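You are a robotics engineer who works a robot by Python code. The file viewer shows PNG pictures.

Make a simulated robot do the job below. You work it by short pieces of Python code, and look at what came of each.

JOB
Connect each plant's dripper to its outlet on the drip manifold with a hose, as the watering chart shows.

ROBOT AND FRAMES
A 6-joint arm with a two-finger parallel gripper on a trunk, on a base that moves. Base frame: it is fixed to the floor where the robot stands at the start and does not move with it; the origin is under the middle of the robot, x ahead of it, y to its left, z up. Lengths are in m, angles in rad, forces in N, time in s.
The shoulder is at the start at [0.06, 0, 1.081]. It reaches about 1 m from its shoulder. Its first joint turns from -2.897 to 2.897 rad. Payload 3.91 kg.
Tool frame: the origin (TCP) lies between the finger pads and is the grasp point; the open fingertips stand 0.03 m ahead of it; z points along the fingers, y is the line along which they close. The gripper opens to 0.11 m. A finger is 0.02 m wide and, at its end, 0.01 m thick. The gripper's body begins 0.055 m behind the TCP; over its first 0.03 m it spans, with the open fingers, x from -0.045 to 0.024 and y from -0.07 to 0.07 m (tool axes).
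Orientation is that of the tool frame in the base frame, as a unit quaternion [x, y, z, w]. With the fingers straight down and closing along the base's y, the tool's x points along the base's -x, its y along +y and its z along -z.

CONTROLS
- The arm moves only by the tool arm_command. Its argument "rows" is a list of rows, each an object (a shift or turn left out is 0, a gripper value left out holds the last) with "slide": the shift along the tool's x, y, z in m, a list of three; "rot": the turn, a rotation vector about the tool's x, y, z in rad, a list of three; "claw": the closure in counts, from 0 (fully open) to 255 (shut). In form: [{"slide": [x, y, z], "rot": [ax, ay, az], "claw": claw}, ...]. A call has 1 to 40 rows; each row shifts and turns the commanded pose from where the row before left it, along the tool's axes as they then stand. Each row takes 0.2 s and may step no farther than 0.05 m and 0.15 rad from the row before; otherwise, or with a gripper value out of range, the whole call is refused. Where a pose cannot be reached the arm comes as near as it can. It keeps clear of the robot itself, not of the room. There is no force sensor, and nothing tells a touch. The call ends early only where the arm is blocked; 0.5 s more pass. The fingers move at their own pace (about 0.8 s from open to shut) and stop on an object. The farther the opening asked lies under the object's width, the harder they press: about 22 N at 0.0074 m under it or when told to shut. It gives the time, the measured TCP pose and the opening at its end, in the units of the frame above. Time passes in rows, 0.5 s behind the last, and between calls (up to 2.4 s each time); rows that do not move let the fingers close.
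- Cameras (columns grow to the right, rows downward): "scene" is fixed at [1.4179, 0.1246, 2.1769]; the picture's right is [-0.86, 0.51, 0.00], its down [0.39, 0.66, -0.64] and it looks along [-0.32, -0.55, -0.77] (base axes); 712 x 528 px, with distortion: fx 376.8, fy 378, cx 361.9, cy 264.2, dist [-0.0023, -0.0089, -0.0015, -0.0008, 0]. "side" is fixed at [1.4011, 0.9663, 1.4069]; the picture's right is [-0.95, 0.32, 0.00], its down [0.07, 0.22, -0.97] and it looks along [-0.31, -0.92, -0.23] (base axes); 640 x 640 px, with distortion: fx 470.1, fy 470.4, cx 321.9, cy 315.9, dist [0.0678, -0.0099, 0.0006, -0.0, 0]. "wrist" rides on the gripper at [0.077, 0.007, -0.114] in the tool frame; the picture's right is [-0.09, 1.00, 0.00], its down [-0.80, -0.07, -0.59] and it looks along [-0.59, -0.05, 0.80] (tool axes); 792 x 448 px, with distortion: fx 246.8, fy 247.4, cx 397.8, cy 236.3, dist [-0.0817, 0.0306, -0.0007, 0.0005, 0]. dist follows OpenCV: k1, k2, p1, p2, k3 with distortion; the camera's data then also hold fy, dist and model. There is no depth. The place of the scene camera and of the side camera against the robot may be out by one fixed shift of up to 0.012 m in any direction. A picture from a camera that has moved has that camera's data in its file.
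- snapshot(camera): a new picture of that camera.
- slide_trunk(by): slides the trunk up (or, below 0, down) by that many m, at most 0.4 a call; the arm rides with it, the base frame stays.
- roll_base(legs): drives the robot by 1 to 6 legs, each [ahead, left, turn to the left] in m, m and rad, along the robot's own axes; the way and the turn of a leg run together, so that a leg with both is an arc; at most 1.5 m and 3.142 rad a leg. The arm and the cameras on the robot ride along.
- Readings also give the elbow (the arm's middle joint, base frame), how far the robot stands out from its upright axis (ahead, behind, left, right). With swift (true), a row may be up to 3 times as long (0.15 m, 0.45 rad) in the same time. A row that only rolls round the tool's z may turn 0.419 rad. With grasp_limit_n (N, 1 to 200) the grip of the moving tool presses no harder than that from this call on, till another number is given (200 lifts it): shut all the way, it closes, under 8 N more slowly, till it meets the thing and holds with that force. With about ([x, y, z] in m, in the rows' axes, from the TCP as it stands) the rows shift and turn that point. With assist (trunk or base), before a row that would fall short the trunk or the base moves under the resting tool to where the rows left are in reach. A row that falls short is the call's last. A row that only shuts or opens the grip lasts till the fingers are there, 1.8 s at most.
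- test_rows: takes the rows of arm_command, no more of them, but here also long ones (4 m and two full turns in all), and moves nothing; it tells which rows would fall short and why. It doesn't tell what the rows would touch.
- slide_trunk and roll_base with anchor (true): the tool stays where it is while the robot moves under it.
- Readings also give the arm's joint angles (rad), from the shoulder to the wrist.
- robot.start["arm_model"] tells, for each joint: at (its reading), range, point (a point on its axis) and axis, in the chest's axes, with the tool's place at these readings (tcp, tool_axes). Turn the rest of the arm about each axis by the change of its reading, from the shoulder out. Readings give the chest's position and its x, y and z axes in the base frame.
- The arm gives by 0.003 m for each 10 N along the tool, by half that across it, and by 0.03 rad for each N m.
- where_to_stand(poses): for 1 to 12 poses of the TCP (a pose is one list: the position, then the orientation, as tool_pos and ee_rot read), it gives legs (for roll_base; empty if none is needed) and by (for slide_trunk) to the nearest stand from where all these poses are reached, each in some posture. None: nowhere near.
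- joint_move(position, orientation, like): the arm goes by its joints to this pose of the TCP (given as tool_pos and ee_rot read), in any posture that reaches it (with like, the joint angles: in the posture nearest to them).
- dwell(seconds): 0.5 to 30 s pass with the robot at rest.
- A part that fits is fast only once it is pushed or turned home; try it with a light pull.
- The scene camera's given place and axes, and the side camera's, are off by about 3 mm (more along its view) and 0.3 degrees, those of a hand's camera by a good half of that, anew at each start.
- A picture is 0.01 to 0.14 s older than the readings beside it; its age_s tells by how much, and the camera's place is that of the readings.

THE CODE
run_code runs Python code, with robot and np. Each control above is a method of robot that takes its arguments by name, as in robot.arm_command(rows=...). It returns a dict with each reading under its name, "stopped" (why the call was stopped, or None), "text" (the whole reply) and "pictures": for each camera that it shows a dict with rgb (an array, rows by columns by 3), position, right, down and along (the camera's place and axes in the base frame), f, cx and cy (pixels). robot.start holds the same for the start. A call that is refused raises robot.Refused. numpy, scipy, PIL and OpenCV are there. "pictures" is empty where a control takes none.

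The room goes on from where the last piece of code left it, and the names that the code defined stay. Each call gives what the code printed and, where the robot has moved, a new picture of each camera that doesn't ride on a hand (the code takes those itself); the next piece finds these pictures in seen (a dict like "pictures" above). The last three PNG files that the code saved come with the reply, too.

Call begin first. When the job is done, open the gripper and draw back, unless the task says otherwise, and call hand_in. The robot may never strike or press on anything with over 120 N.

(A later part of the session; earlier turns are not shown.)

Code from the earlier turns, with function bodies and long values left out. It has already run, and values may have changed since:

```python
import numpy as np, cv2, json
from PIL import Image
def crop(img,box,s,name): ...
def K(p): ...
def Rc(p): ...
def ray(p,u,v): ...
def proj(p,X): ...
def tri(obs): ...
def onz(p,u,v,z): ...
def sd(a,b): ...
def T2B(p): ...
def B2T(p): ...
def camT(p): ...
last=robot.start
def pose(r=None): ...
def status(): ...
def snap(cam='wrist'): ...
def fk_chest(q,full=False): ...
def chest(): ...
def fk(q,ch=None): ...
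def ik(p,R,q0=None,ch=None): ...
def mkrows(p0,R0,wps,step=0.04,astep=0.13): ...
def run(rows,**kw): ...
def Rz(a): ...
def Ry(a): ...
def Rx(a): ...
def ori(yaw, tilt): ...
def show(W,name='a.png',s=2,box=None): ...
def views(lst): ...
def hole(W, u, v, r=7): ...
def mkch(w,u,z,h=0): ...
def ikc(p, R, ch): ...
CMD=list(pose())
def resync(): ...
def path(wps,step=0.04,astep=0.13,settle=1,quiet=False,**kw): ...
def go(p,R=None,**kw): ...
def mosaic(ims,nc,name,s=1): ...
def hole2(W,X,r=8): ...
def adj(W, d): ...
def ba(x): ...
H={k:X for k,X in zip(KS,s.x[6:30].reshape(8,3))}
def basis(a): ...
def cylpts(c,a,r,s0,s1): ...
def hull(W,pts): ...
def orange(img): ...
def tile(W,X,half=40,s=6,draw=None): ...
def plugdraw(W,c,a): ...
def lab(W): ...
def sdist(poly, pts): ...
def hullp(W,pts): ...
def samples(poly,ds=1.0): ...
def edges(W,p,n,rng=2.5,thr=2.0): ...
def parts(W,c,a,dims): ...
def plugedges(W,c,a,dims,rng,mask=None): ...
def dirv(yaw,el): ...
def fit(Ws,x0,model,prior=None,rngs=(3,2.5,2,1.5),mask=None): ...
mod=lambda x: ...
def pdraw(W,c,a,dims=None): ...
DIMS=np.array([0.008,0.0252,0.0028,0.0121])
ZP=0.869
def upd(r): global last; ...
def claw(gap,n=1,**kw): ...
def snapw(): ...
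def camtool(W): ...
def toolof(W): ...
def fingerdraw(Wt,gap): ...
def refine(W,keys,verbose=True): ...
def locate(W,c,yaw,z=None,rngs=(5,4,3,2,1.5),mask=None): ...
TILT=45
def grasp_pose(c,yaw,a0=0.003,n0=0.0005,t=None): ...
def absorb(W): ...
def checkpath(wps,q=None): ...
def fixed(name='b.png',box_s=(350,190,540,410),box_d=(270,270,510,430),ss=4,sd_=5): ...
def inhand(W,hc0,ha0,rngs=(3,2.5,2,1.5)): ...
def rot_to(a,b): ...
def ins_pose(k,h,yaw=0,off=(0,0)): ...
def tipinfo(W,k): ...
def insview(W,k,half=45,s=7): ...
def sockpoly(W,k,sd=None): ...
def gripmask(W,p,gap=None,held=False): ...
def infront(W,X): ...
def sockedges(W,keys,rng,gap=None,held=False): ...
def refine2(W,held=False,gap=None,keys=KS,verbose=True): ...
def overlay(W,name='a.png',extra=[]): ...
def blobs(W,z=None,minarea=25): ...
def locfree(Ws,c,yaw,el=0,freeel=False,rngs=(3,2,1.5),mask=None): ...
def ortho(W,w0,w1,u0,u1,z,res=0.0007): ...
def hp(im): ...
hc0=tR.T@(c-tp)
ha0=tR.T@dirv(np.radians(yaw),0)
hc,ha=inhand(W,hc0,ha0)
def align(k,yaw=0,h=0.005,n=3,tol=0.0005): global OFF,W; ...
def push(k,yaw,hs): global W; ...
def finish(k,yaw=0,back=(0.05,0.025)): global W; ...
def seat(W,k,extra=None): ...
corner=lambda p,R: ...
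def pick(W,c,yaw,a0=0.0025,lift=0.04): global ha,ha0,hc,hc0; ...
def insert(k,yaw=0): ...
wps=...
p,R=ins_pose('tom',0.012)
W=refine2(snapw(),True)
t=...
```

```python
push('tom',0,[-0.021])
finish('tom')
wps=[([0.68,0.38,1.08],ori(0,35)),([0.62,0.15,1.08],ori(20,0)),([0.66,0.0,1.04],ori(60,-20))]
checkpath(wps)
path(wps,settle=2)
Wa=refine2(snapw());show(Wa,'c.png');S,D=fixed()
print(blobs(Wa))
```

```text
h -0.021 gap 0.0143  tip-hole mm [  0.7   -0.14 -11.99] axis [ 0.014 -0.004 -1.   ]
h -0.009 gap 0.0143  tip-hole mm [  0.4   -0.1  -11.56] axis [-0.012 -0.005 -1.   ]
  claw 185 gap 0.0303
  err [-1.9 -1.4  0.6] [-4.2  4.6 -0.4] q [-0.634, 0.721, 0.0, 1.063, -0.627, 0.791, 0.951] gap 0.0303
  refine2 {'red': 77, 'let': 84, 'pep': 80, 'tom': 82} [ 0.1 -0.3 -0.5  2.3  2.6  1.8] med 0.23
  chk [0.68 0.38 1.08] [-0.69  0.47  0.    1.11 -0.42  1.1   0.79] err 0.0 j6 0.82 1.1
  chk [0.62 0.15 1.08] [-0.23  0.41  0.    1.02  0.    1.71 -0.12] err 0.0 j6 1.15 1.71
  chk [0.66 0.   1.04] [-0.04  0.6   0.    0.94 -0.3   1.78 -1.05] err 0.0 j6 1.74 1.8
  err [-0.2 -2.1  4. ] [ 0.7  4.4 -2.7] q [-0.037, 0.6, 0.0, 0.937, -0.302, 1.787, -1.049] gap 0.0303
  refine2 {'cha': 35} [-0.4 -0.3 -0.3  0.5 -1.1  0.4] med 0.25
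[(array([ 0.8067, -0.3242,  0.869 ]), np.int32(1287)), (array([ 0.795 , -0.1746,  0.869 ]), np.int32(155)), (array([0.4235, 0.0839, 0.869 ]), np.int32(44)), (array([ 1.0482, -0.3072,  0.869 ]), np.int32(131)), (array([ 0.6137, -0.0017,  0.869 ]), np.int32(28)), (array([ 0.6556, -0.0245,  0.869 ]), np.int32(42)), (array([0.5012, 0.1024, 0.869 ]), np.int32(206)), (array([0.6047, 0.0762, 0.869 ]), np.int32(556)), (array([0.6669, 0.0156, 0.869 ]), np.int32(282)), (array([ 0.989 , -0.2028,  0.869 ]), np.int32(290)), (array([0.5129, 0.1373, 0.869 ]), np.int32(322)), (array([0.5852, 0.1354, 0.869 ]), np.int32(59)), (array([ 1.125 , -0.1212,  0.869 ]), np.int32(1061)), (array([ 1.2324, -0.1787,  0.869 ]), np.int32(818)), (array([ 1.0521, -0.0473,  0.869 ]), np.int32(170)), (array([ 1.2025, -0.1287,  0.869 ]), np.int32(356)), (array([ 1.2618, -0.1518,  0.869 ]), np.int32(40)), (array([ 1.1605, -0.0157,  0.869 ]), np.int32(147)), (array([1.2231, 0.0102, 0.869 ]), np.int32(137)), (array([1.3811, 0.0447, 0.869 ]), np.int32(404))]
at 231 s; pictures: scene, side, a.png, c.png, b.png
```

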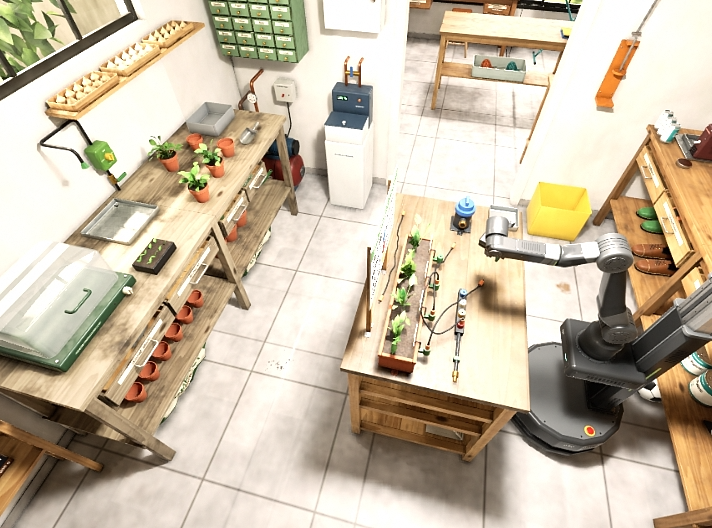

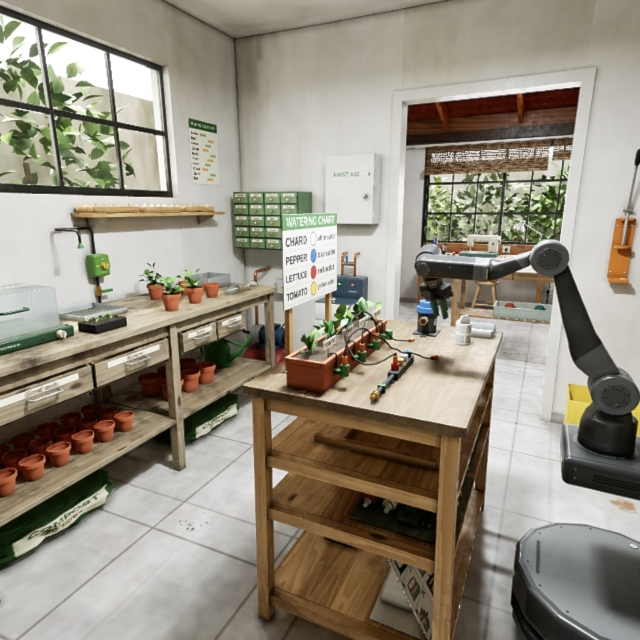

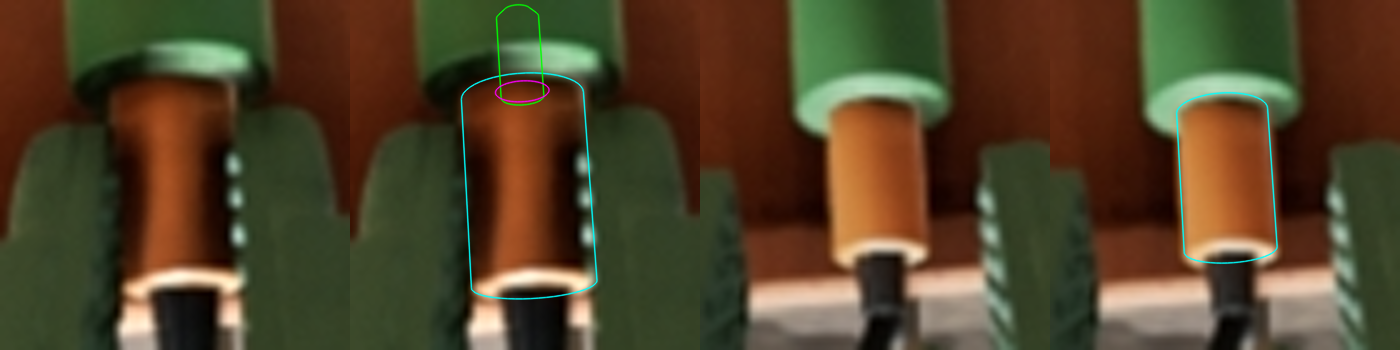

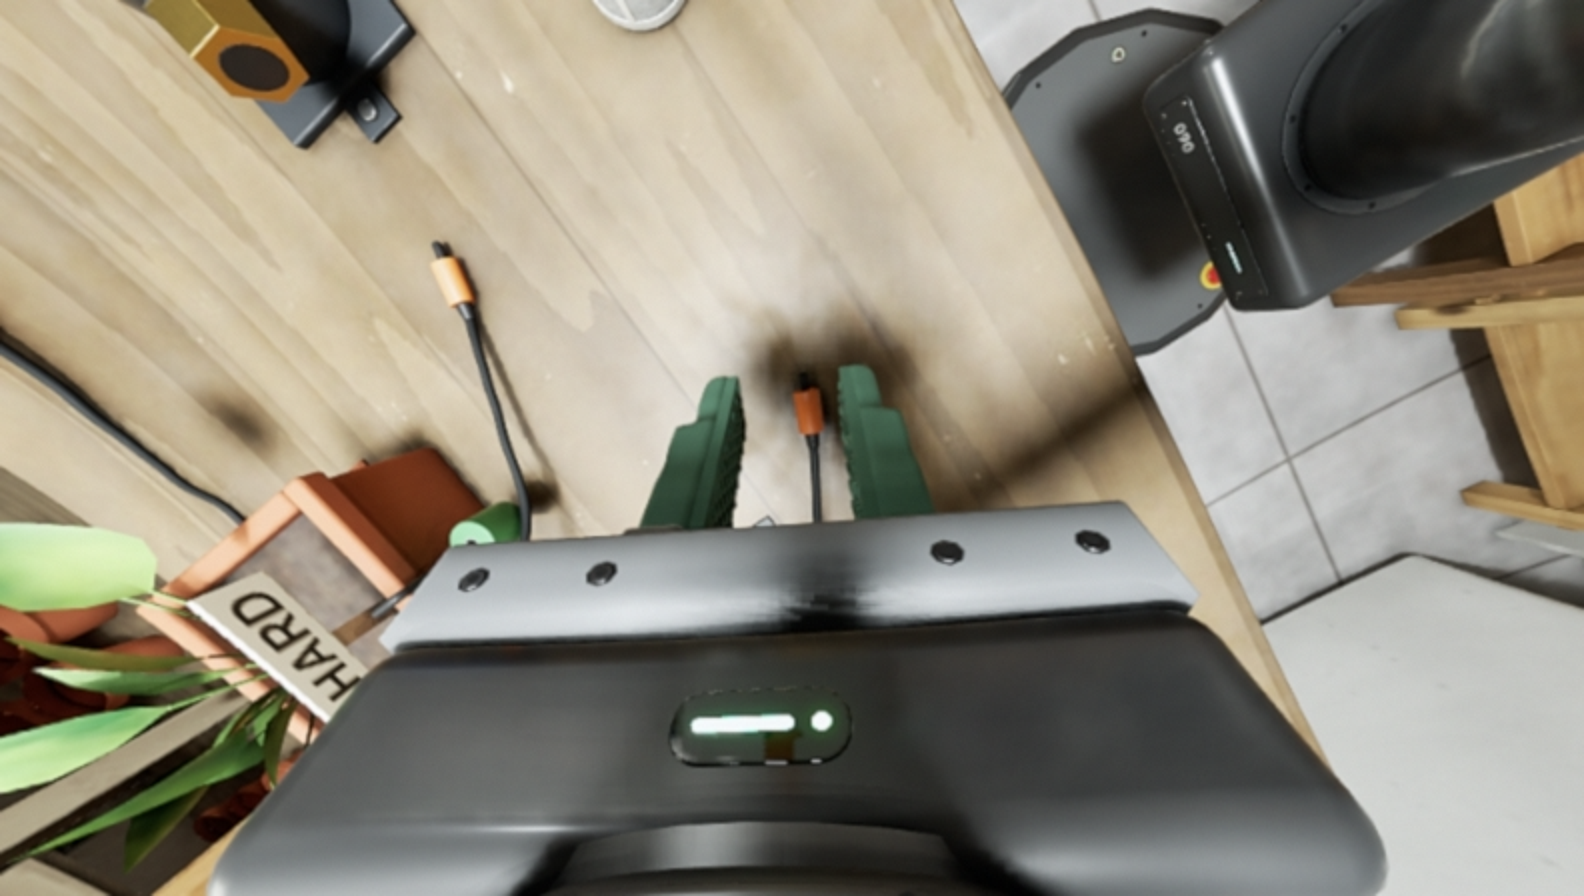

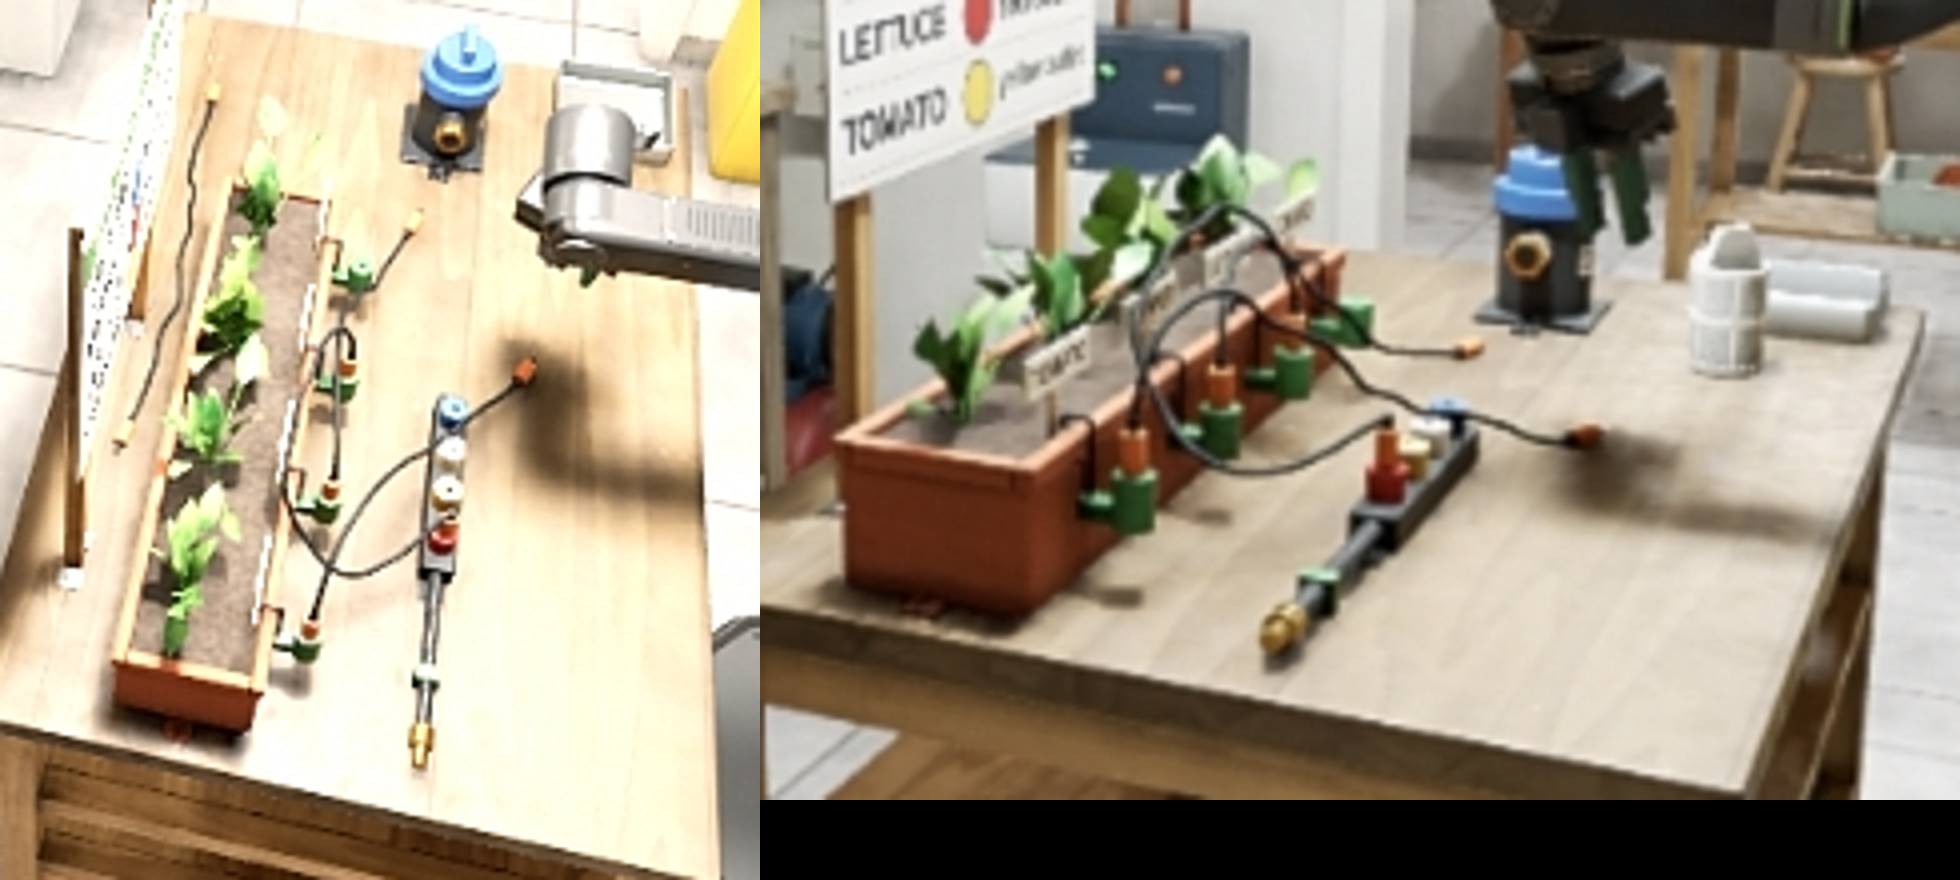

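```python
for yw in(0,-15,15):
    for k in('yel','wh','blue'):
        R=ori(yw,55);q,e=ikc(H[k]+[0,0,0.0126]-0.027*R[:,2],R,chest());print(yw,k,np.round(q,2),round(e,4))
def grasp_pose(c,yaw,a0=0.003,n0=0.0005,t=None):
    t=t or TILT
    R=ori(yaw+180,-t);a=dirv(np.radians(yaw),0)
    n0=n0+0.01*(np.sin(np.radians(t))-np.sin(np.pi/4))
    return np.array(c)+a*a0+[0,0,n0]-0.03*R[:,2],R
TILT=35
c,yaw=locate(Wa,[0.6669,0.0156,ZP],-120)
cC,yC=locate(Wa,[0.795,-0.1746,ZP],-115)
p,R=grasp_pose(c,yaw);print(corner(p,R))
checkpath([(p+[0,0,0.06],R),(p,R)])
go(p+[0,0,0.06],R,settle=2)
W=snapw();show(W,'c.png');locfree([W,Wa],c,yaw,0,True)
```

```text
0 yel [-0.21  0.47  0.    1.78 -1.94  0.18  2.06] 0.0
0 wh [-0.02  0.45  0.    1.76 -2.52  0.03  2.53] 0.0
0 blue [ 0.06  0.44  0.    1.76 -2.36 -0.03  2.33] 0.0147
-15 yel [-0.37  0.51  0.    1.73 -1.5   0.51  1.89] 0.0
-15 wh [-0.25  0.48  0.    1.78 -1.61  0.41  1.92] 0.0
-15 blue [-0.12  0.46  0.    1.8  -1.74  0.31  1.97] 0.0
15 yel [-0.28  0.46  0.    1.71 -0.42  0.02  0.43] 0.002
15 wh [-0.17  0.43  0.    1.59  0.44  0.18 -0.49] 0.0
15 blue [-0.03  0.43  0.    1.54  0.72  0.29 -0.84] 0.0
  plug [0.6658 0.0153 0.869 ] yaw -115.3 rms 0.26
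  plug [ 0.7956 -0.1733  0.869 ] yaw -123.8 rms 0.69
0.8624289321881345
  chk [0.672 0.028 0.953] [-0.16  0.72  0.    1.09 -0.5   1.69 -0.94] err 0.0 j6 1.69 1.77
  chk [0.672 0.028 0.893] [-0.16  0.77  0.    1.18 -0.49  1.56 -0.87] err 0.0 j6 1.56 1.67
  err [ 0.1 -1.7  3.5] [-1.9 -1.9 -1.1] q [-0.152, 0.714, 0.0, 1.1, -0.499, 1.686, -0.942] gap 0.0303
  free [0.6667 0.0152 0.8663] yaw -116.3 el -3.2 rms 0.35
at 232 s; pictures: scene, side, c.png
```

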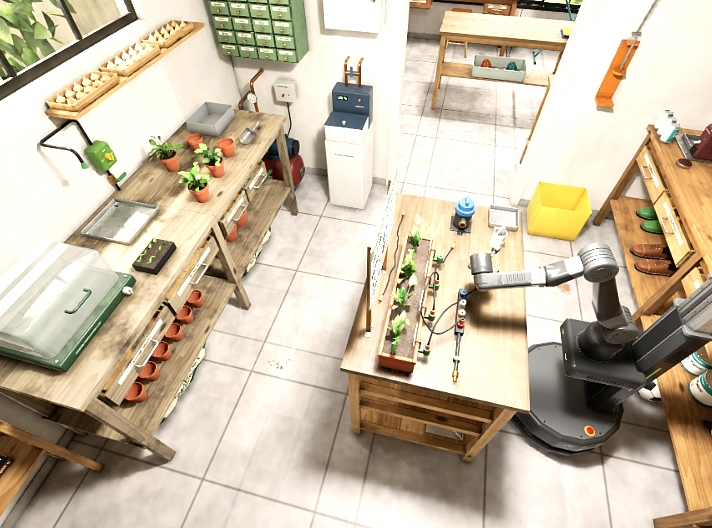

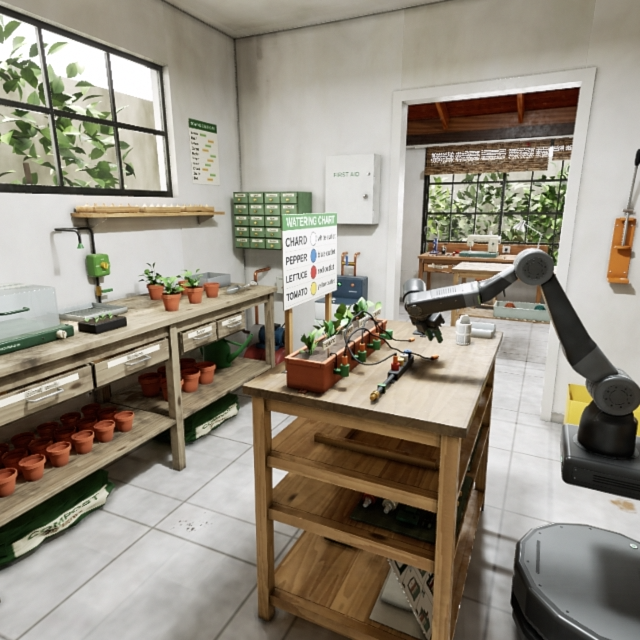

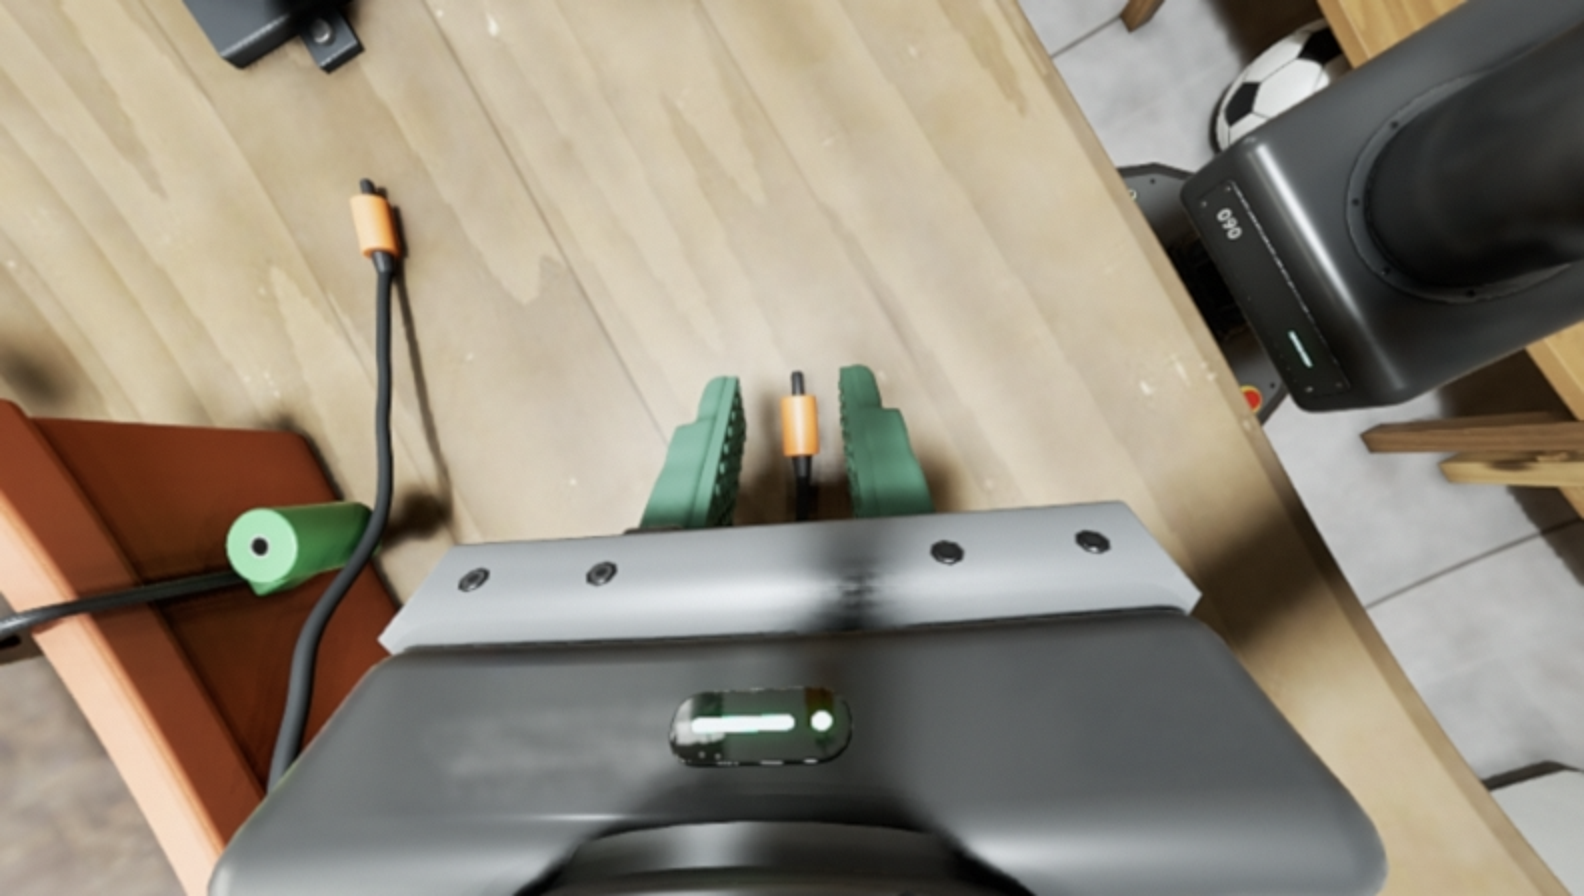

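```python
Wh=W;ph,Rh=CMD[0].copy(),CMD[1].copy()
go([0.64,-0.03,1.0],ori(10,5),settle=2)
Wb=refine2(snapw());show(Wb,'c.png')
cf,yf,el=locfree([Wh,Wa,Wb],c,yaw,0,True,rngs=(4,3,2,1.5))
cf2,yf2,el2=locfree([Wh,Wa,Wb],cC,yC,0,True,rngs=(4,3,2,1.5))
mosaic([tile(w,X,30,6,pdraw(w,X,dirv(np.radians(y),np.radians(e)))) for X,y,e in((cf,yf,el),(cf2,yf2,el2)) for w in(Wh,Wa,Wb)],3,'b.png')
```

```text
err [-1.  -2.5  1.5] [1.5 4.6 2.6] q [0.141, 0.468, 0.0, 1.157, 0.028, 1.438, -0.323] gap 0.0303
  refine2 {'blue': 35, 'wh': 26, 'yel': 21, 'red': 13} [-1.1 -0.2  0.6  0.5 -2.8 -0.7] med 0.2
  free [0.6666 0.015  0.87  ] yaw -117.1 el 4.5 rms 0.49
  free [ 0.8018 -0.1773  0.865 ] yaw -108.1 el -11.3 rms 0.68
at 235 s; pictures: scene, side, c.png, b.png
```

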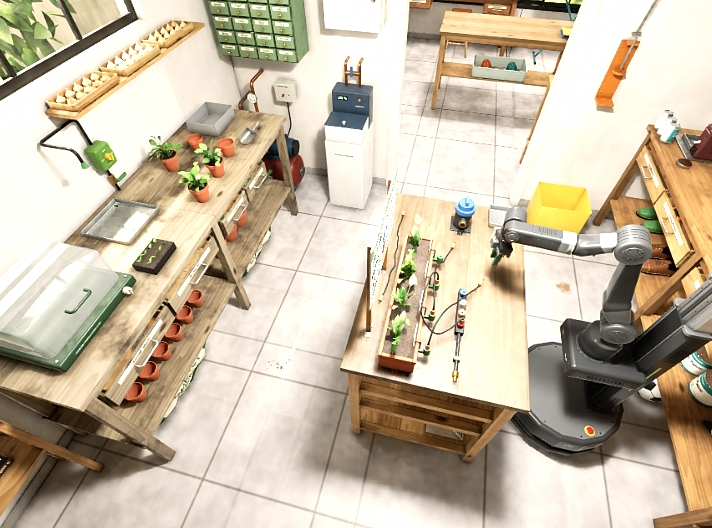

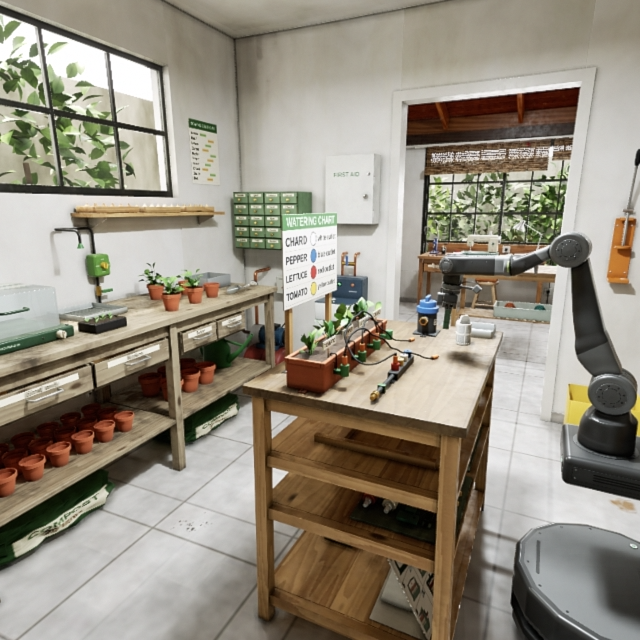

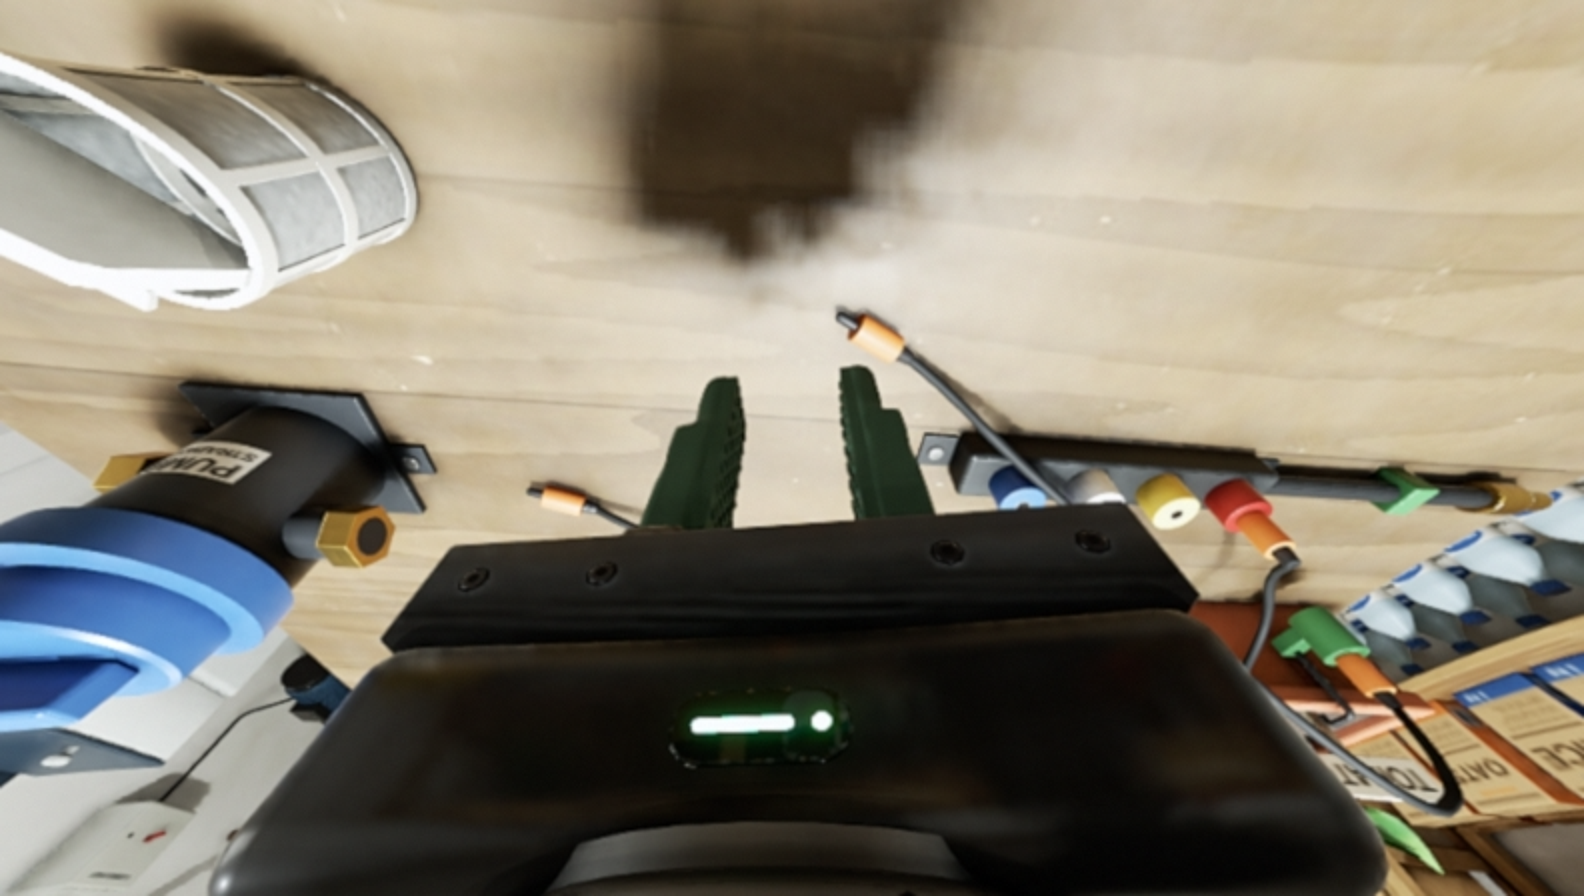

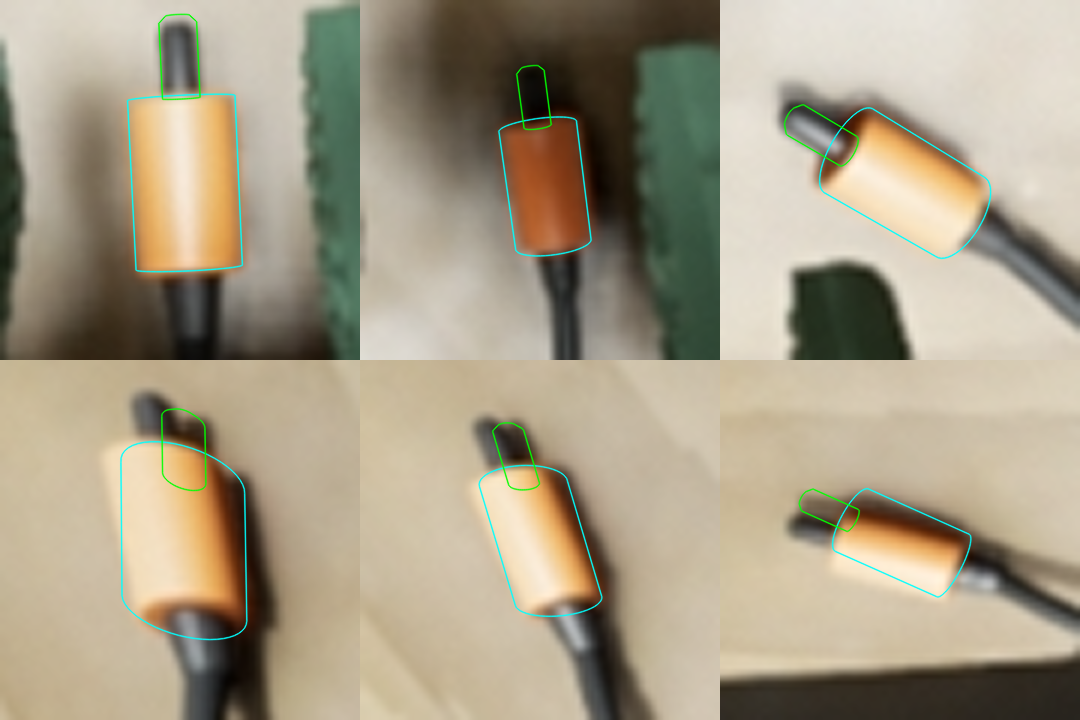

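```python
for el in(-6,-3,0,3,6):
    out=[]
    for w in(Wh,Wb):
        mod=lambda x:(np.array([x[0],x[1],ZP]),dirv(x[2]*30,np.radians(el)),DIMS)
        x,e,E=fit([w],[c[0],c[1],np.radians(-116)/30],mod,rngs=(3,2,1.5,1.2));out+=[round(np.degrees(x[2]*30),1),round(e,2)]
    print(el,out)
go(ph,Rh,settle=2)
W=snapw()
W=pick(W,c,-116,a0=0.002);S,D=fixed()
```

```text
-6 [np.float64(-116.4), 0.18, np.float64(-114.8), 0.28]
-3 [np.float64(-116.5), 0.17, np.float64(-115.8), 0.23]
0 [np.float64(-116.5), 0.2, np.float64(-116.8), 0.26]
3 [np.float64(-116.8), 0.24, np.float64(-117.8), 0.21]
6 [np.float64(-116.9), 0.27, np.float64(-118.6), 0.27]
  err [-2.  -1.9  1.5] [-4.  -0.5  5.4] q [-0.154, 0.71, 0.0, 1.112, -0.503, 1.677, -0.941] gap 0.0303
  plug [0.6662 0.0157 0.869 ] yaw -116.6 rms 0.22
  err [-1.2 -1.6  1.9] [-4.8  2.9  0.7] q [-0.154, 0.761, 0.0, 1.164, -0.49, 1.6, -0.873] gap 0.0303
  plug [0.6672 0.0155 0.869 ] yaw -116.4 rms 0.29
  err [-0.4  0.1  0.8] [ 4.1  4.3 -3.2] q [-0.154, 0.782, 0.0, 1.171, -0.483, 1.574, -0.862] gap 0.0302
  corner 0.8602 0.8594
  plug [0.6676 0.016  0.869 ] yaw -116.4 rms 0.37
  free [0.6674 0.0152 0.8652] yaw -116.5 el -0.0 rms 0.3
  in hand [0.0002 0.0002 0.0262] [ 0.8193 -0.0047  0.5733]
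  claw 255 gap 0.0148
  err [ 1.5 -0.  -0.4] [ 2.5  5.4 -3.3] q [-0.152, 0.745, 0.0, 1.117, -0.485, 1.655, -0.906] gap 0.0146
  inhand [ 0.5 -0.1 26.3] shift [ 0.27 -0.08] rms 0.2
at 243 s; pictures: scene, side, a.png, b.png
```

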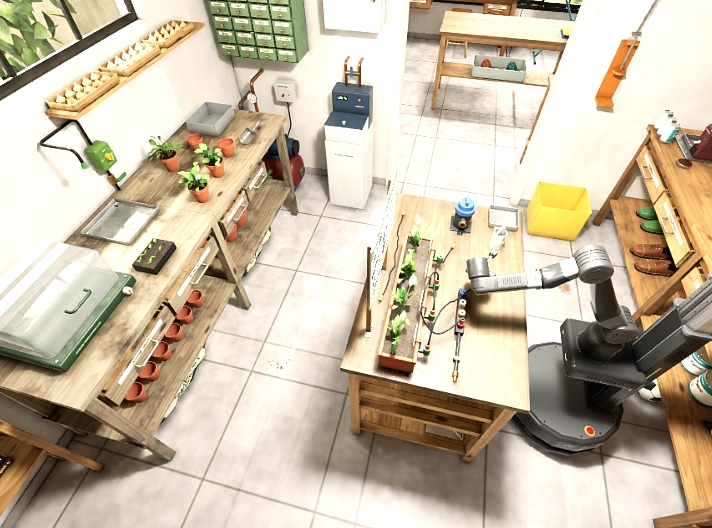

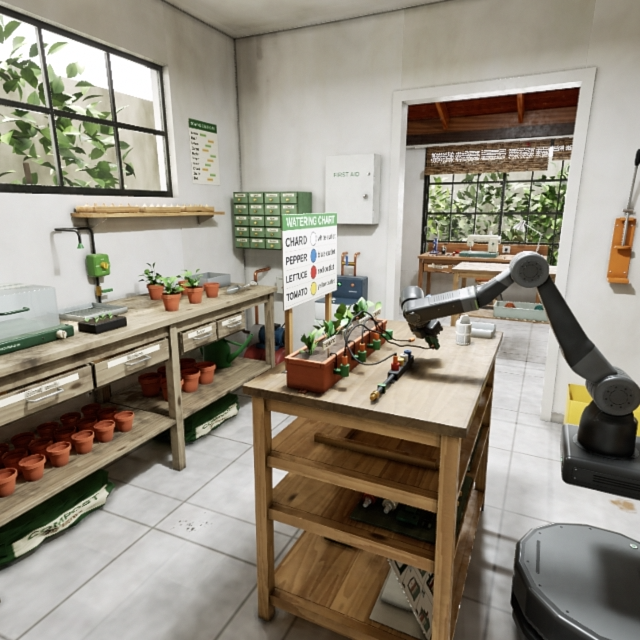

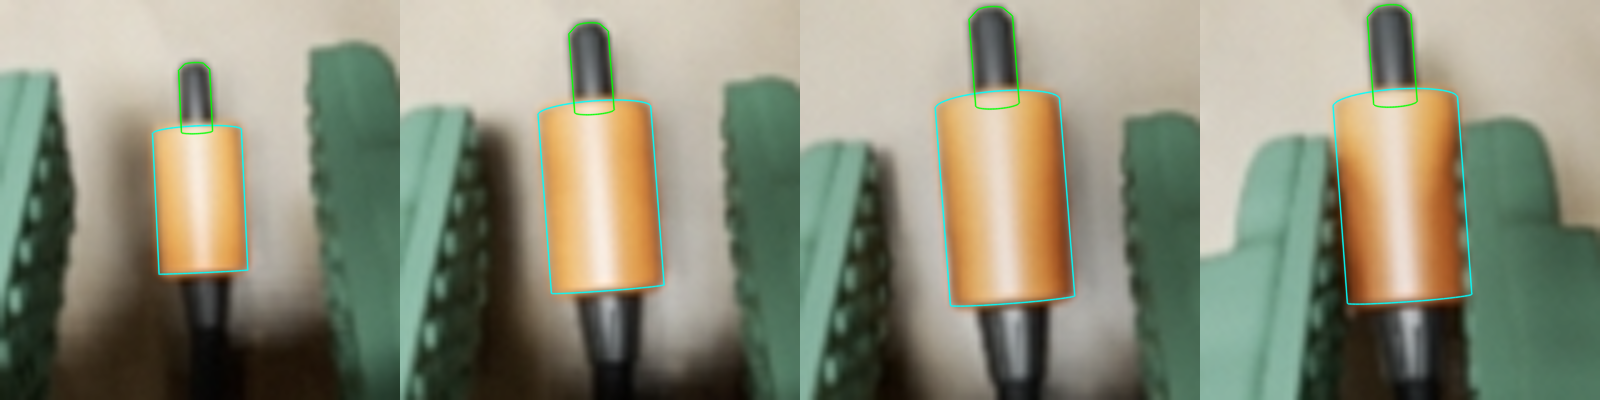

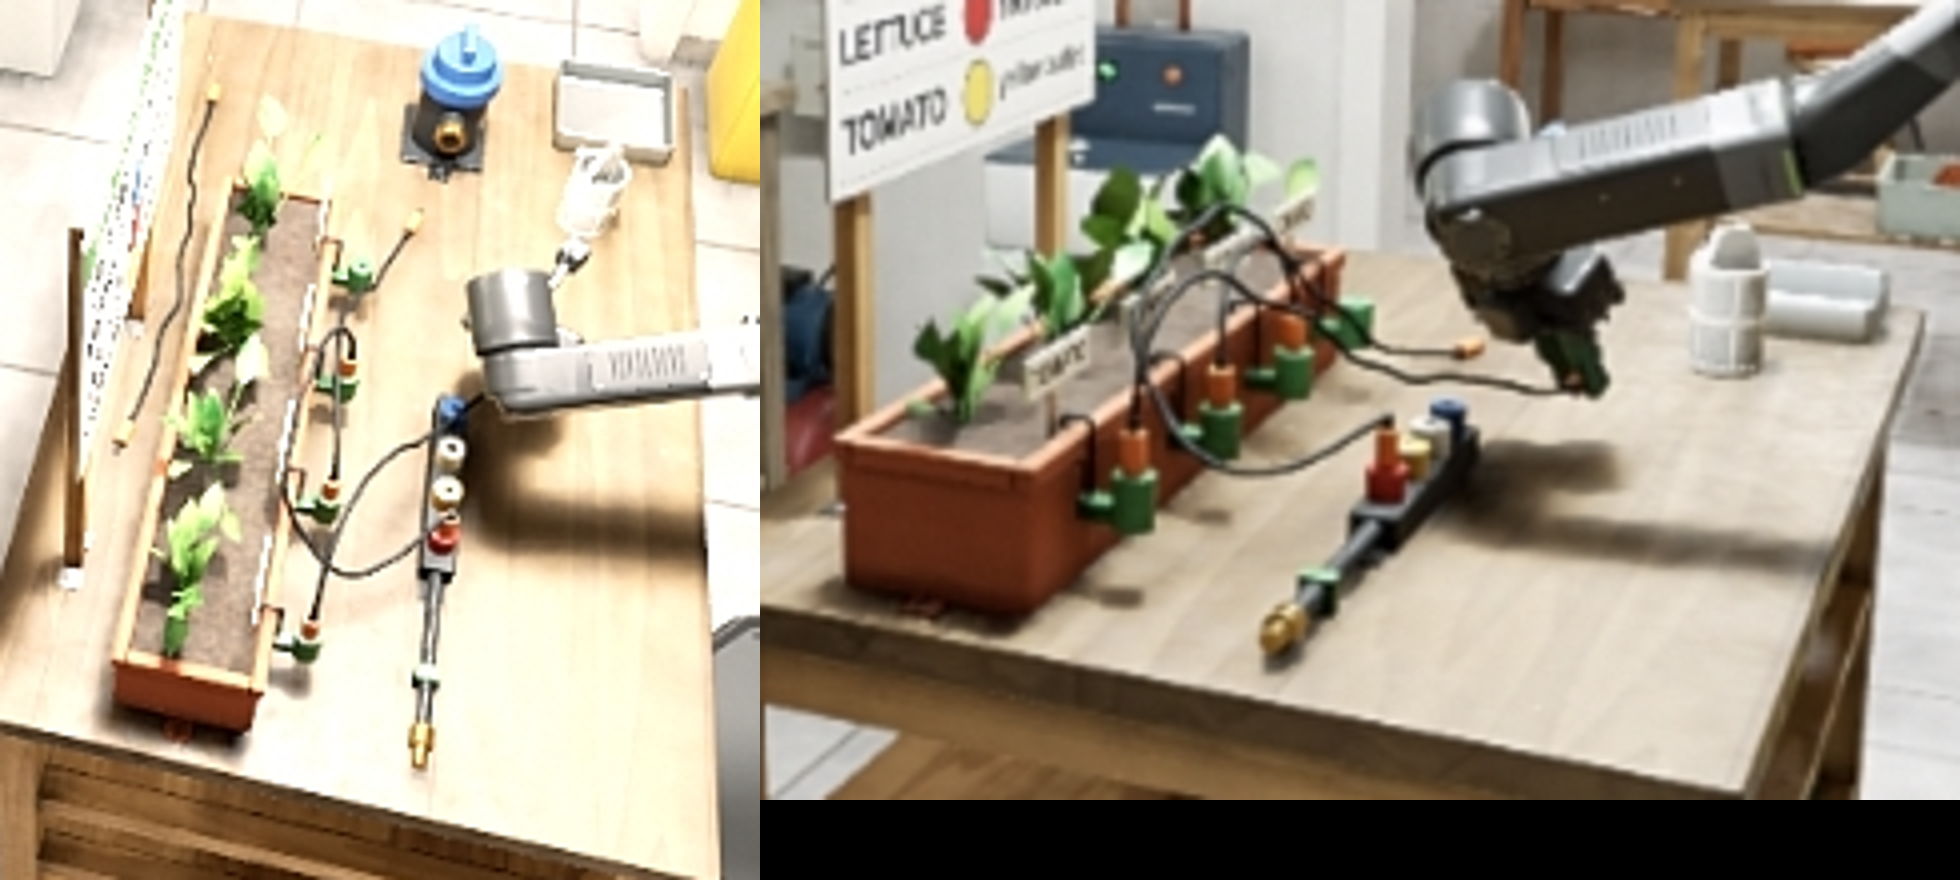

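```python
wps=[([0.685,0.055,0.99],ori(62,-12)),([0.70,0.06,1.01],ori(40,20)),([0.72,0.08,1.0],ori(10,42))]
checkpath(wps)
path(wps,step=0.02,astep=0.1,settle=1)
upd(robot.slide_trunk(by=-0.13,anchor=True));status()
W=refine2(snapw(),True);absorb(W)
p,R=ins_pose('yel',0.012)
wps=[([0.745,0.13,0.99],R),([0.745,0.18,0.98],R)]
checkpath(wps+[(p,R)])
path(wps,step=0.015,astep=0.08,settle=2)
W=refine2(snapw(),True);_=inhand(W,hc0,ha0);overlay(W,'c.png');S,D=fixed()
```

```text
chk [0.685 0.055 0.99 ] [-0.1   0.63  0.    0.99 -0.17  1.64 -0.98] err 0.0 j6 1.64 1.65
  chk [0.7  0.06 1.01] [ 0.04  0.49  0.    1.09  0.24  1.3  -0.77] err 0.0 j6 1.3 1.61
  chk [0.72 0.08 1.  ] [-0.05  0.38  0.    1.41  0.14  0.63 -0.21] err 0.0 j6 0.63 1.23
  err [-1.3  0.2  2.3] [ 4.8  1.2 -2.8] q [-0.045, 0.377, 0.0, 1.41, 0.15, 0.627, -0.215] gap 0.0146
t 250.2 p [0.7186 0.0794 1.0009] x [-0.732  -0.1285 -0.6691] y [-0.1743  0.9847  0.0015] z [ 0.6586  0.1178 -0.7432] gap 0.0146 q [-0.045, 0.318, 0.0, 1.131, 0.108, 0.965, -0.157] base [0.0717 0.0987] -0.001 chest z 0.7431
  refine2 {'blue': 98, 'wh': 92, 'yel': 94, 'red': 75, 'cha': 78, 'let': 19, 'pep': 57, 'tom': 54} [-0.6  0.1  0.8  0.1  2.7 -1.5] med 0.24
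  chk [0.745 0.13  0.99 ] [-0.2   0.32  0.    1.33 -0.32  0.56  0.39] err 0.0 j6 0.56 0.91
  chk [0.745 0.18  0.98 ] [-0.3   0.34  0.    1.36 -0.48  0.55  0.6 ] err 0.0 j6 0.55 0.56
  chk [0.721 0.211 0.963] [-0.37  0.31  0.    1.47 -0.64  0.52  0.8 ] err 0.0 j6 0.52 0.55
  err [-1.6  0.1  1.1] [-1.   4.5 -1.5] q [-0.305, 0.339, 0.0, 1.363, -0.487, 0.56, 0.602] gap 0.0146
  refine2 {'blue': 136, 'wh': 135, 'yel': 139, 'red': 123, 'cha': 84, 'let': 71, 'pep': 74, 'tom': 81} [-0.6 -0.3  1.2 -0.6 -0.2  0.1] med 0.26
  inhand [ 0.2 -0.2 26.2] shift [-0.   -0.23] rms 0.23
at 252 s; pictures: scene, side, c.png, b.png
```

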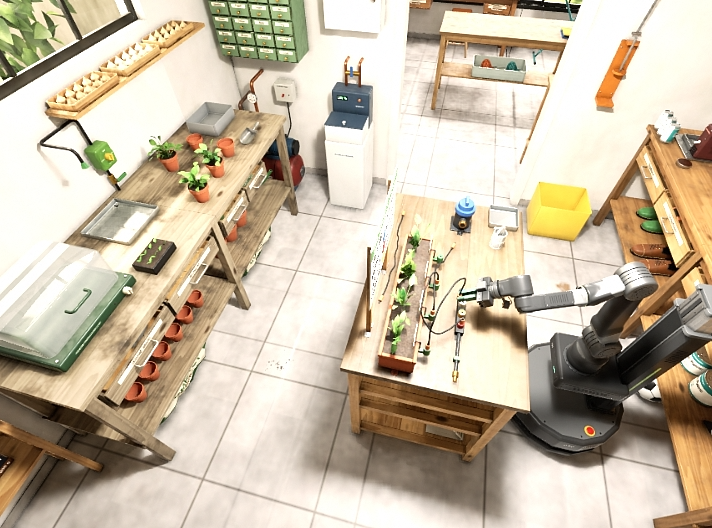

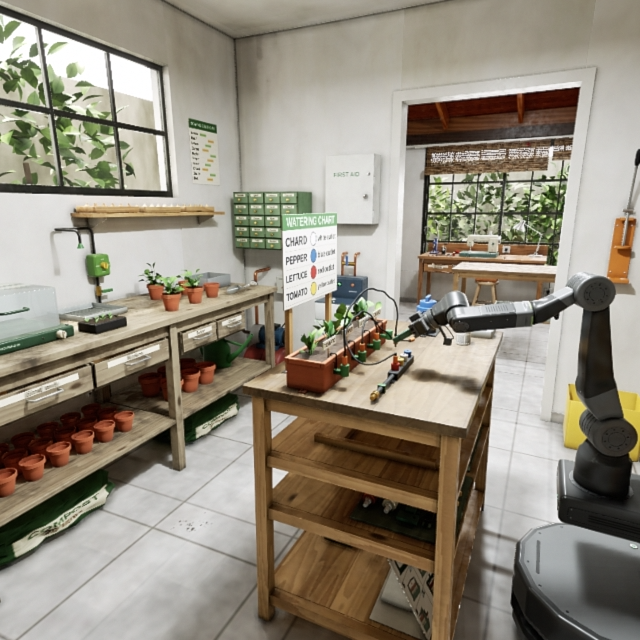

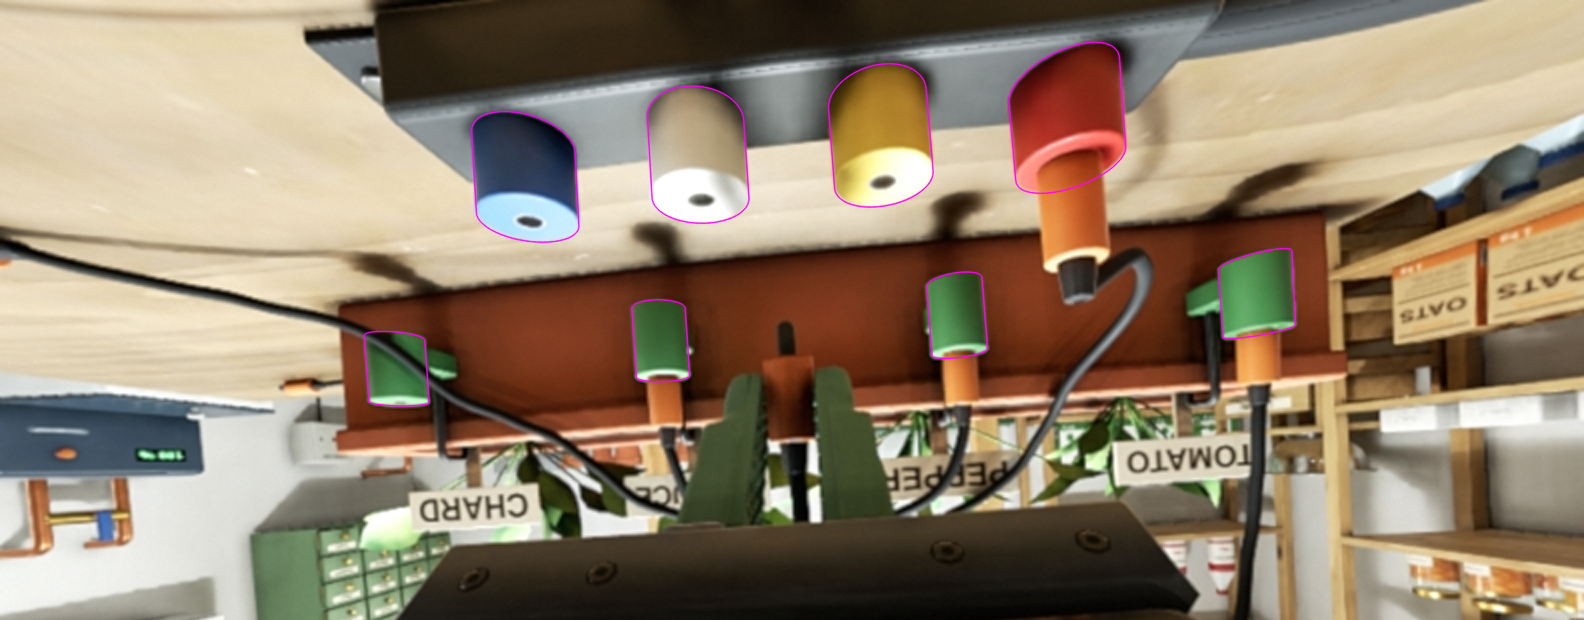

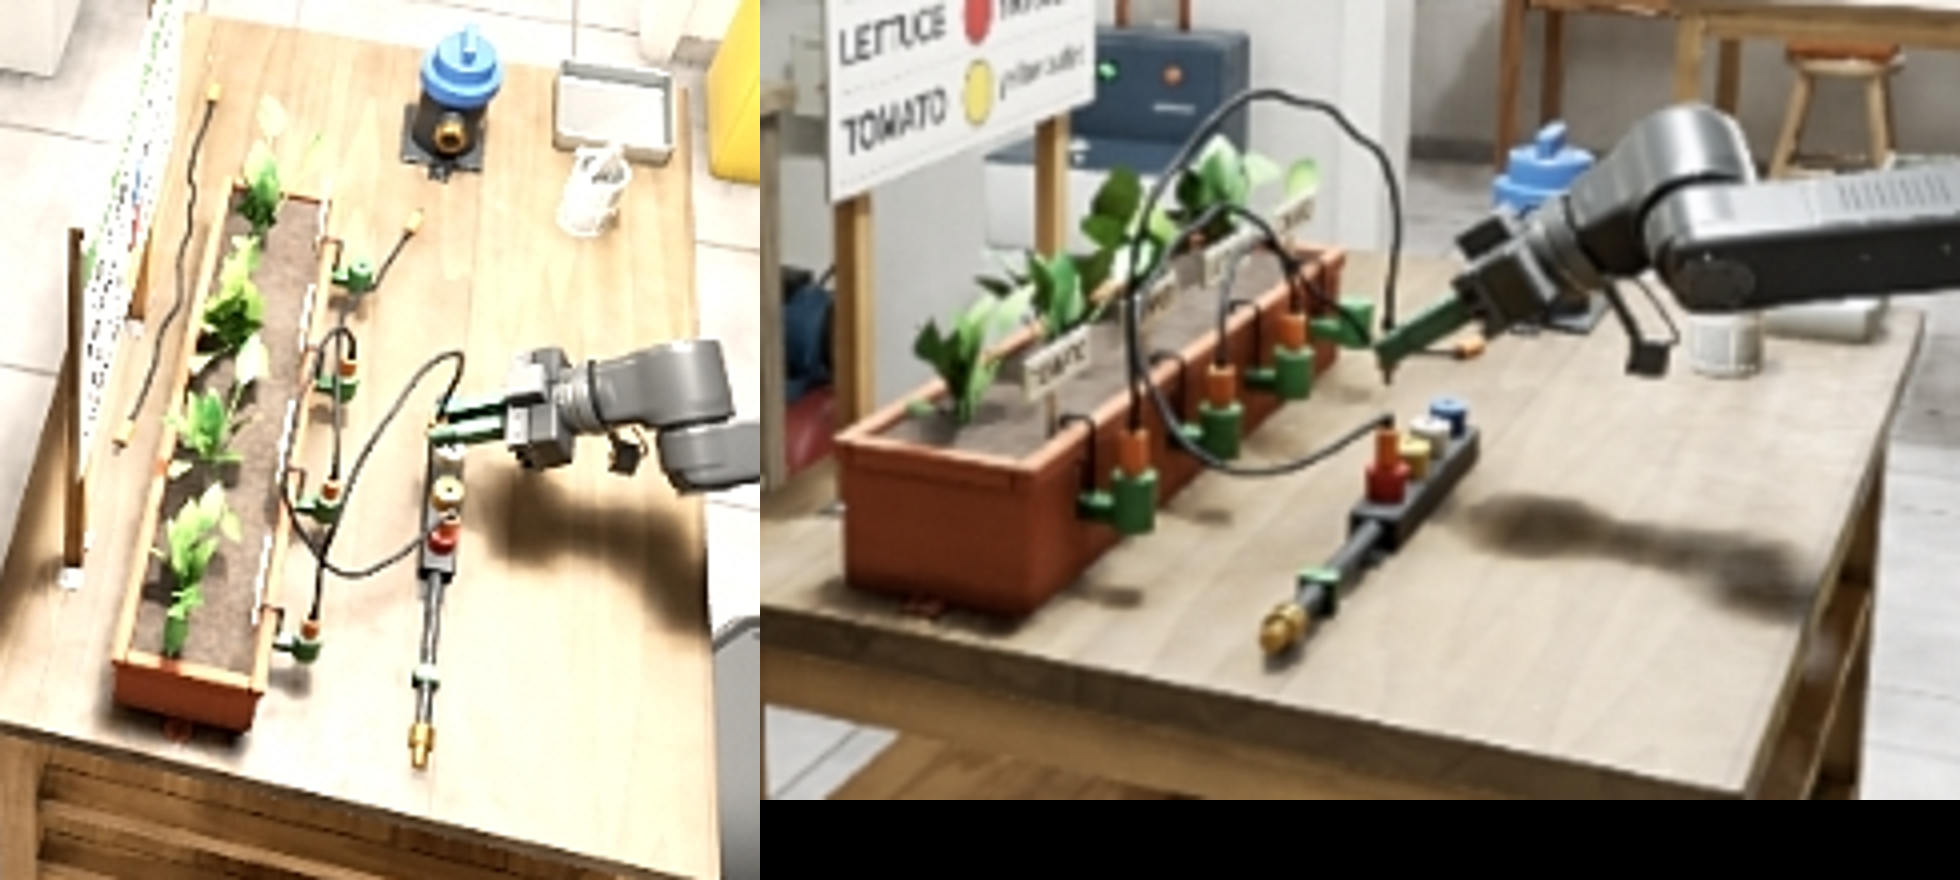

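```python
absorb(W)
p0,R0=CMD[0].copy(),CMD[1].copy();X=p0+R0@hc
R1=Rx(np.radians(-22))@R0
checkpath([(X-R1@hc,R1)])
t0=tile(camtool(W),hc,60,5)
go(X-R1@hc,R1,astep=0.08,settle=3)
W=snapw();S,D=fixed();Image.fromarray(np.hstack([t0,tile(camtool(W),hc,60,5)])).save('a.png')
go(p0,R0,astep=0.08,settle=2)
```

```text
chk [0.745 0.186 0.979] [-0.37  0.38  0.    1.4  -0.92  0.67  0.7 ] err 0.0 j6 0.57 0.67
  err [-1.1  0.7 -0.5] [-3.1  4.5  3.6] q [-0.37, 0.375, 0.0, 1.405, -0.92, 0.677, 0.703] gap 0.0146
  err [-0.9  0.9 -1. ] [ 1.   2.5 -1.5] q [-0.305, 0.339, 0.0, 1.361, -0.482, 0.562, 0.599] gap 0.0146
at 256 s; pictures: scene, side, b.png, a.png
```

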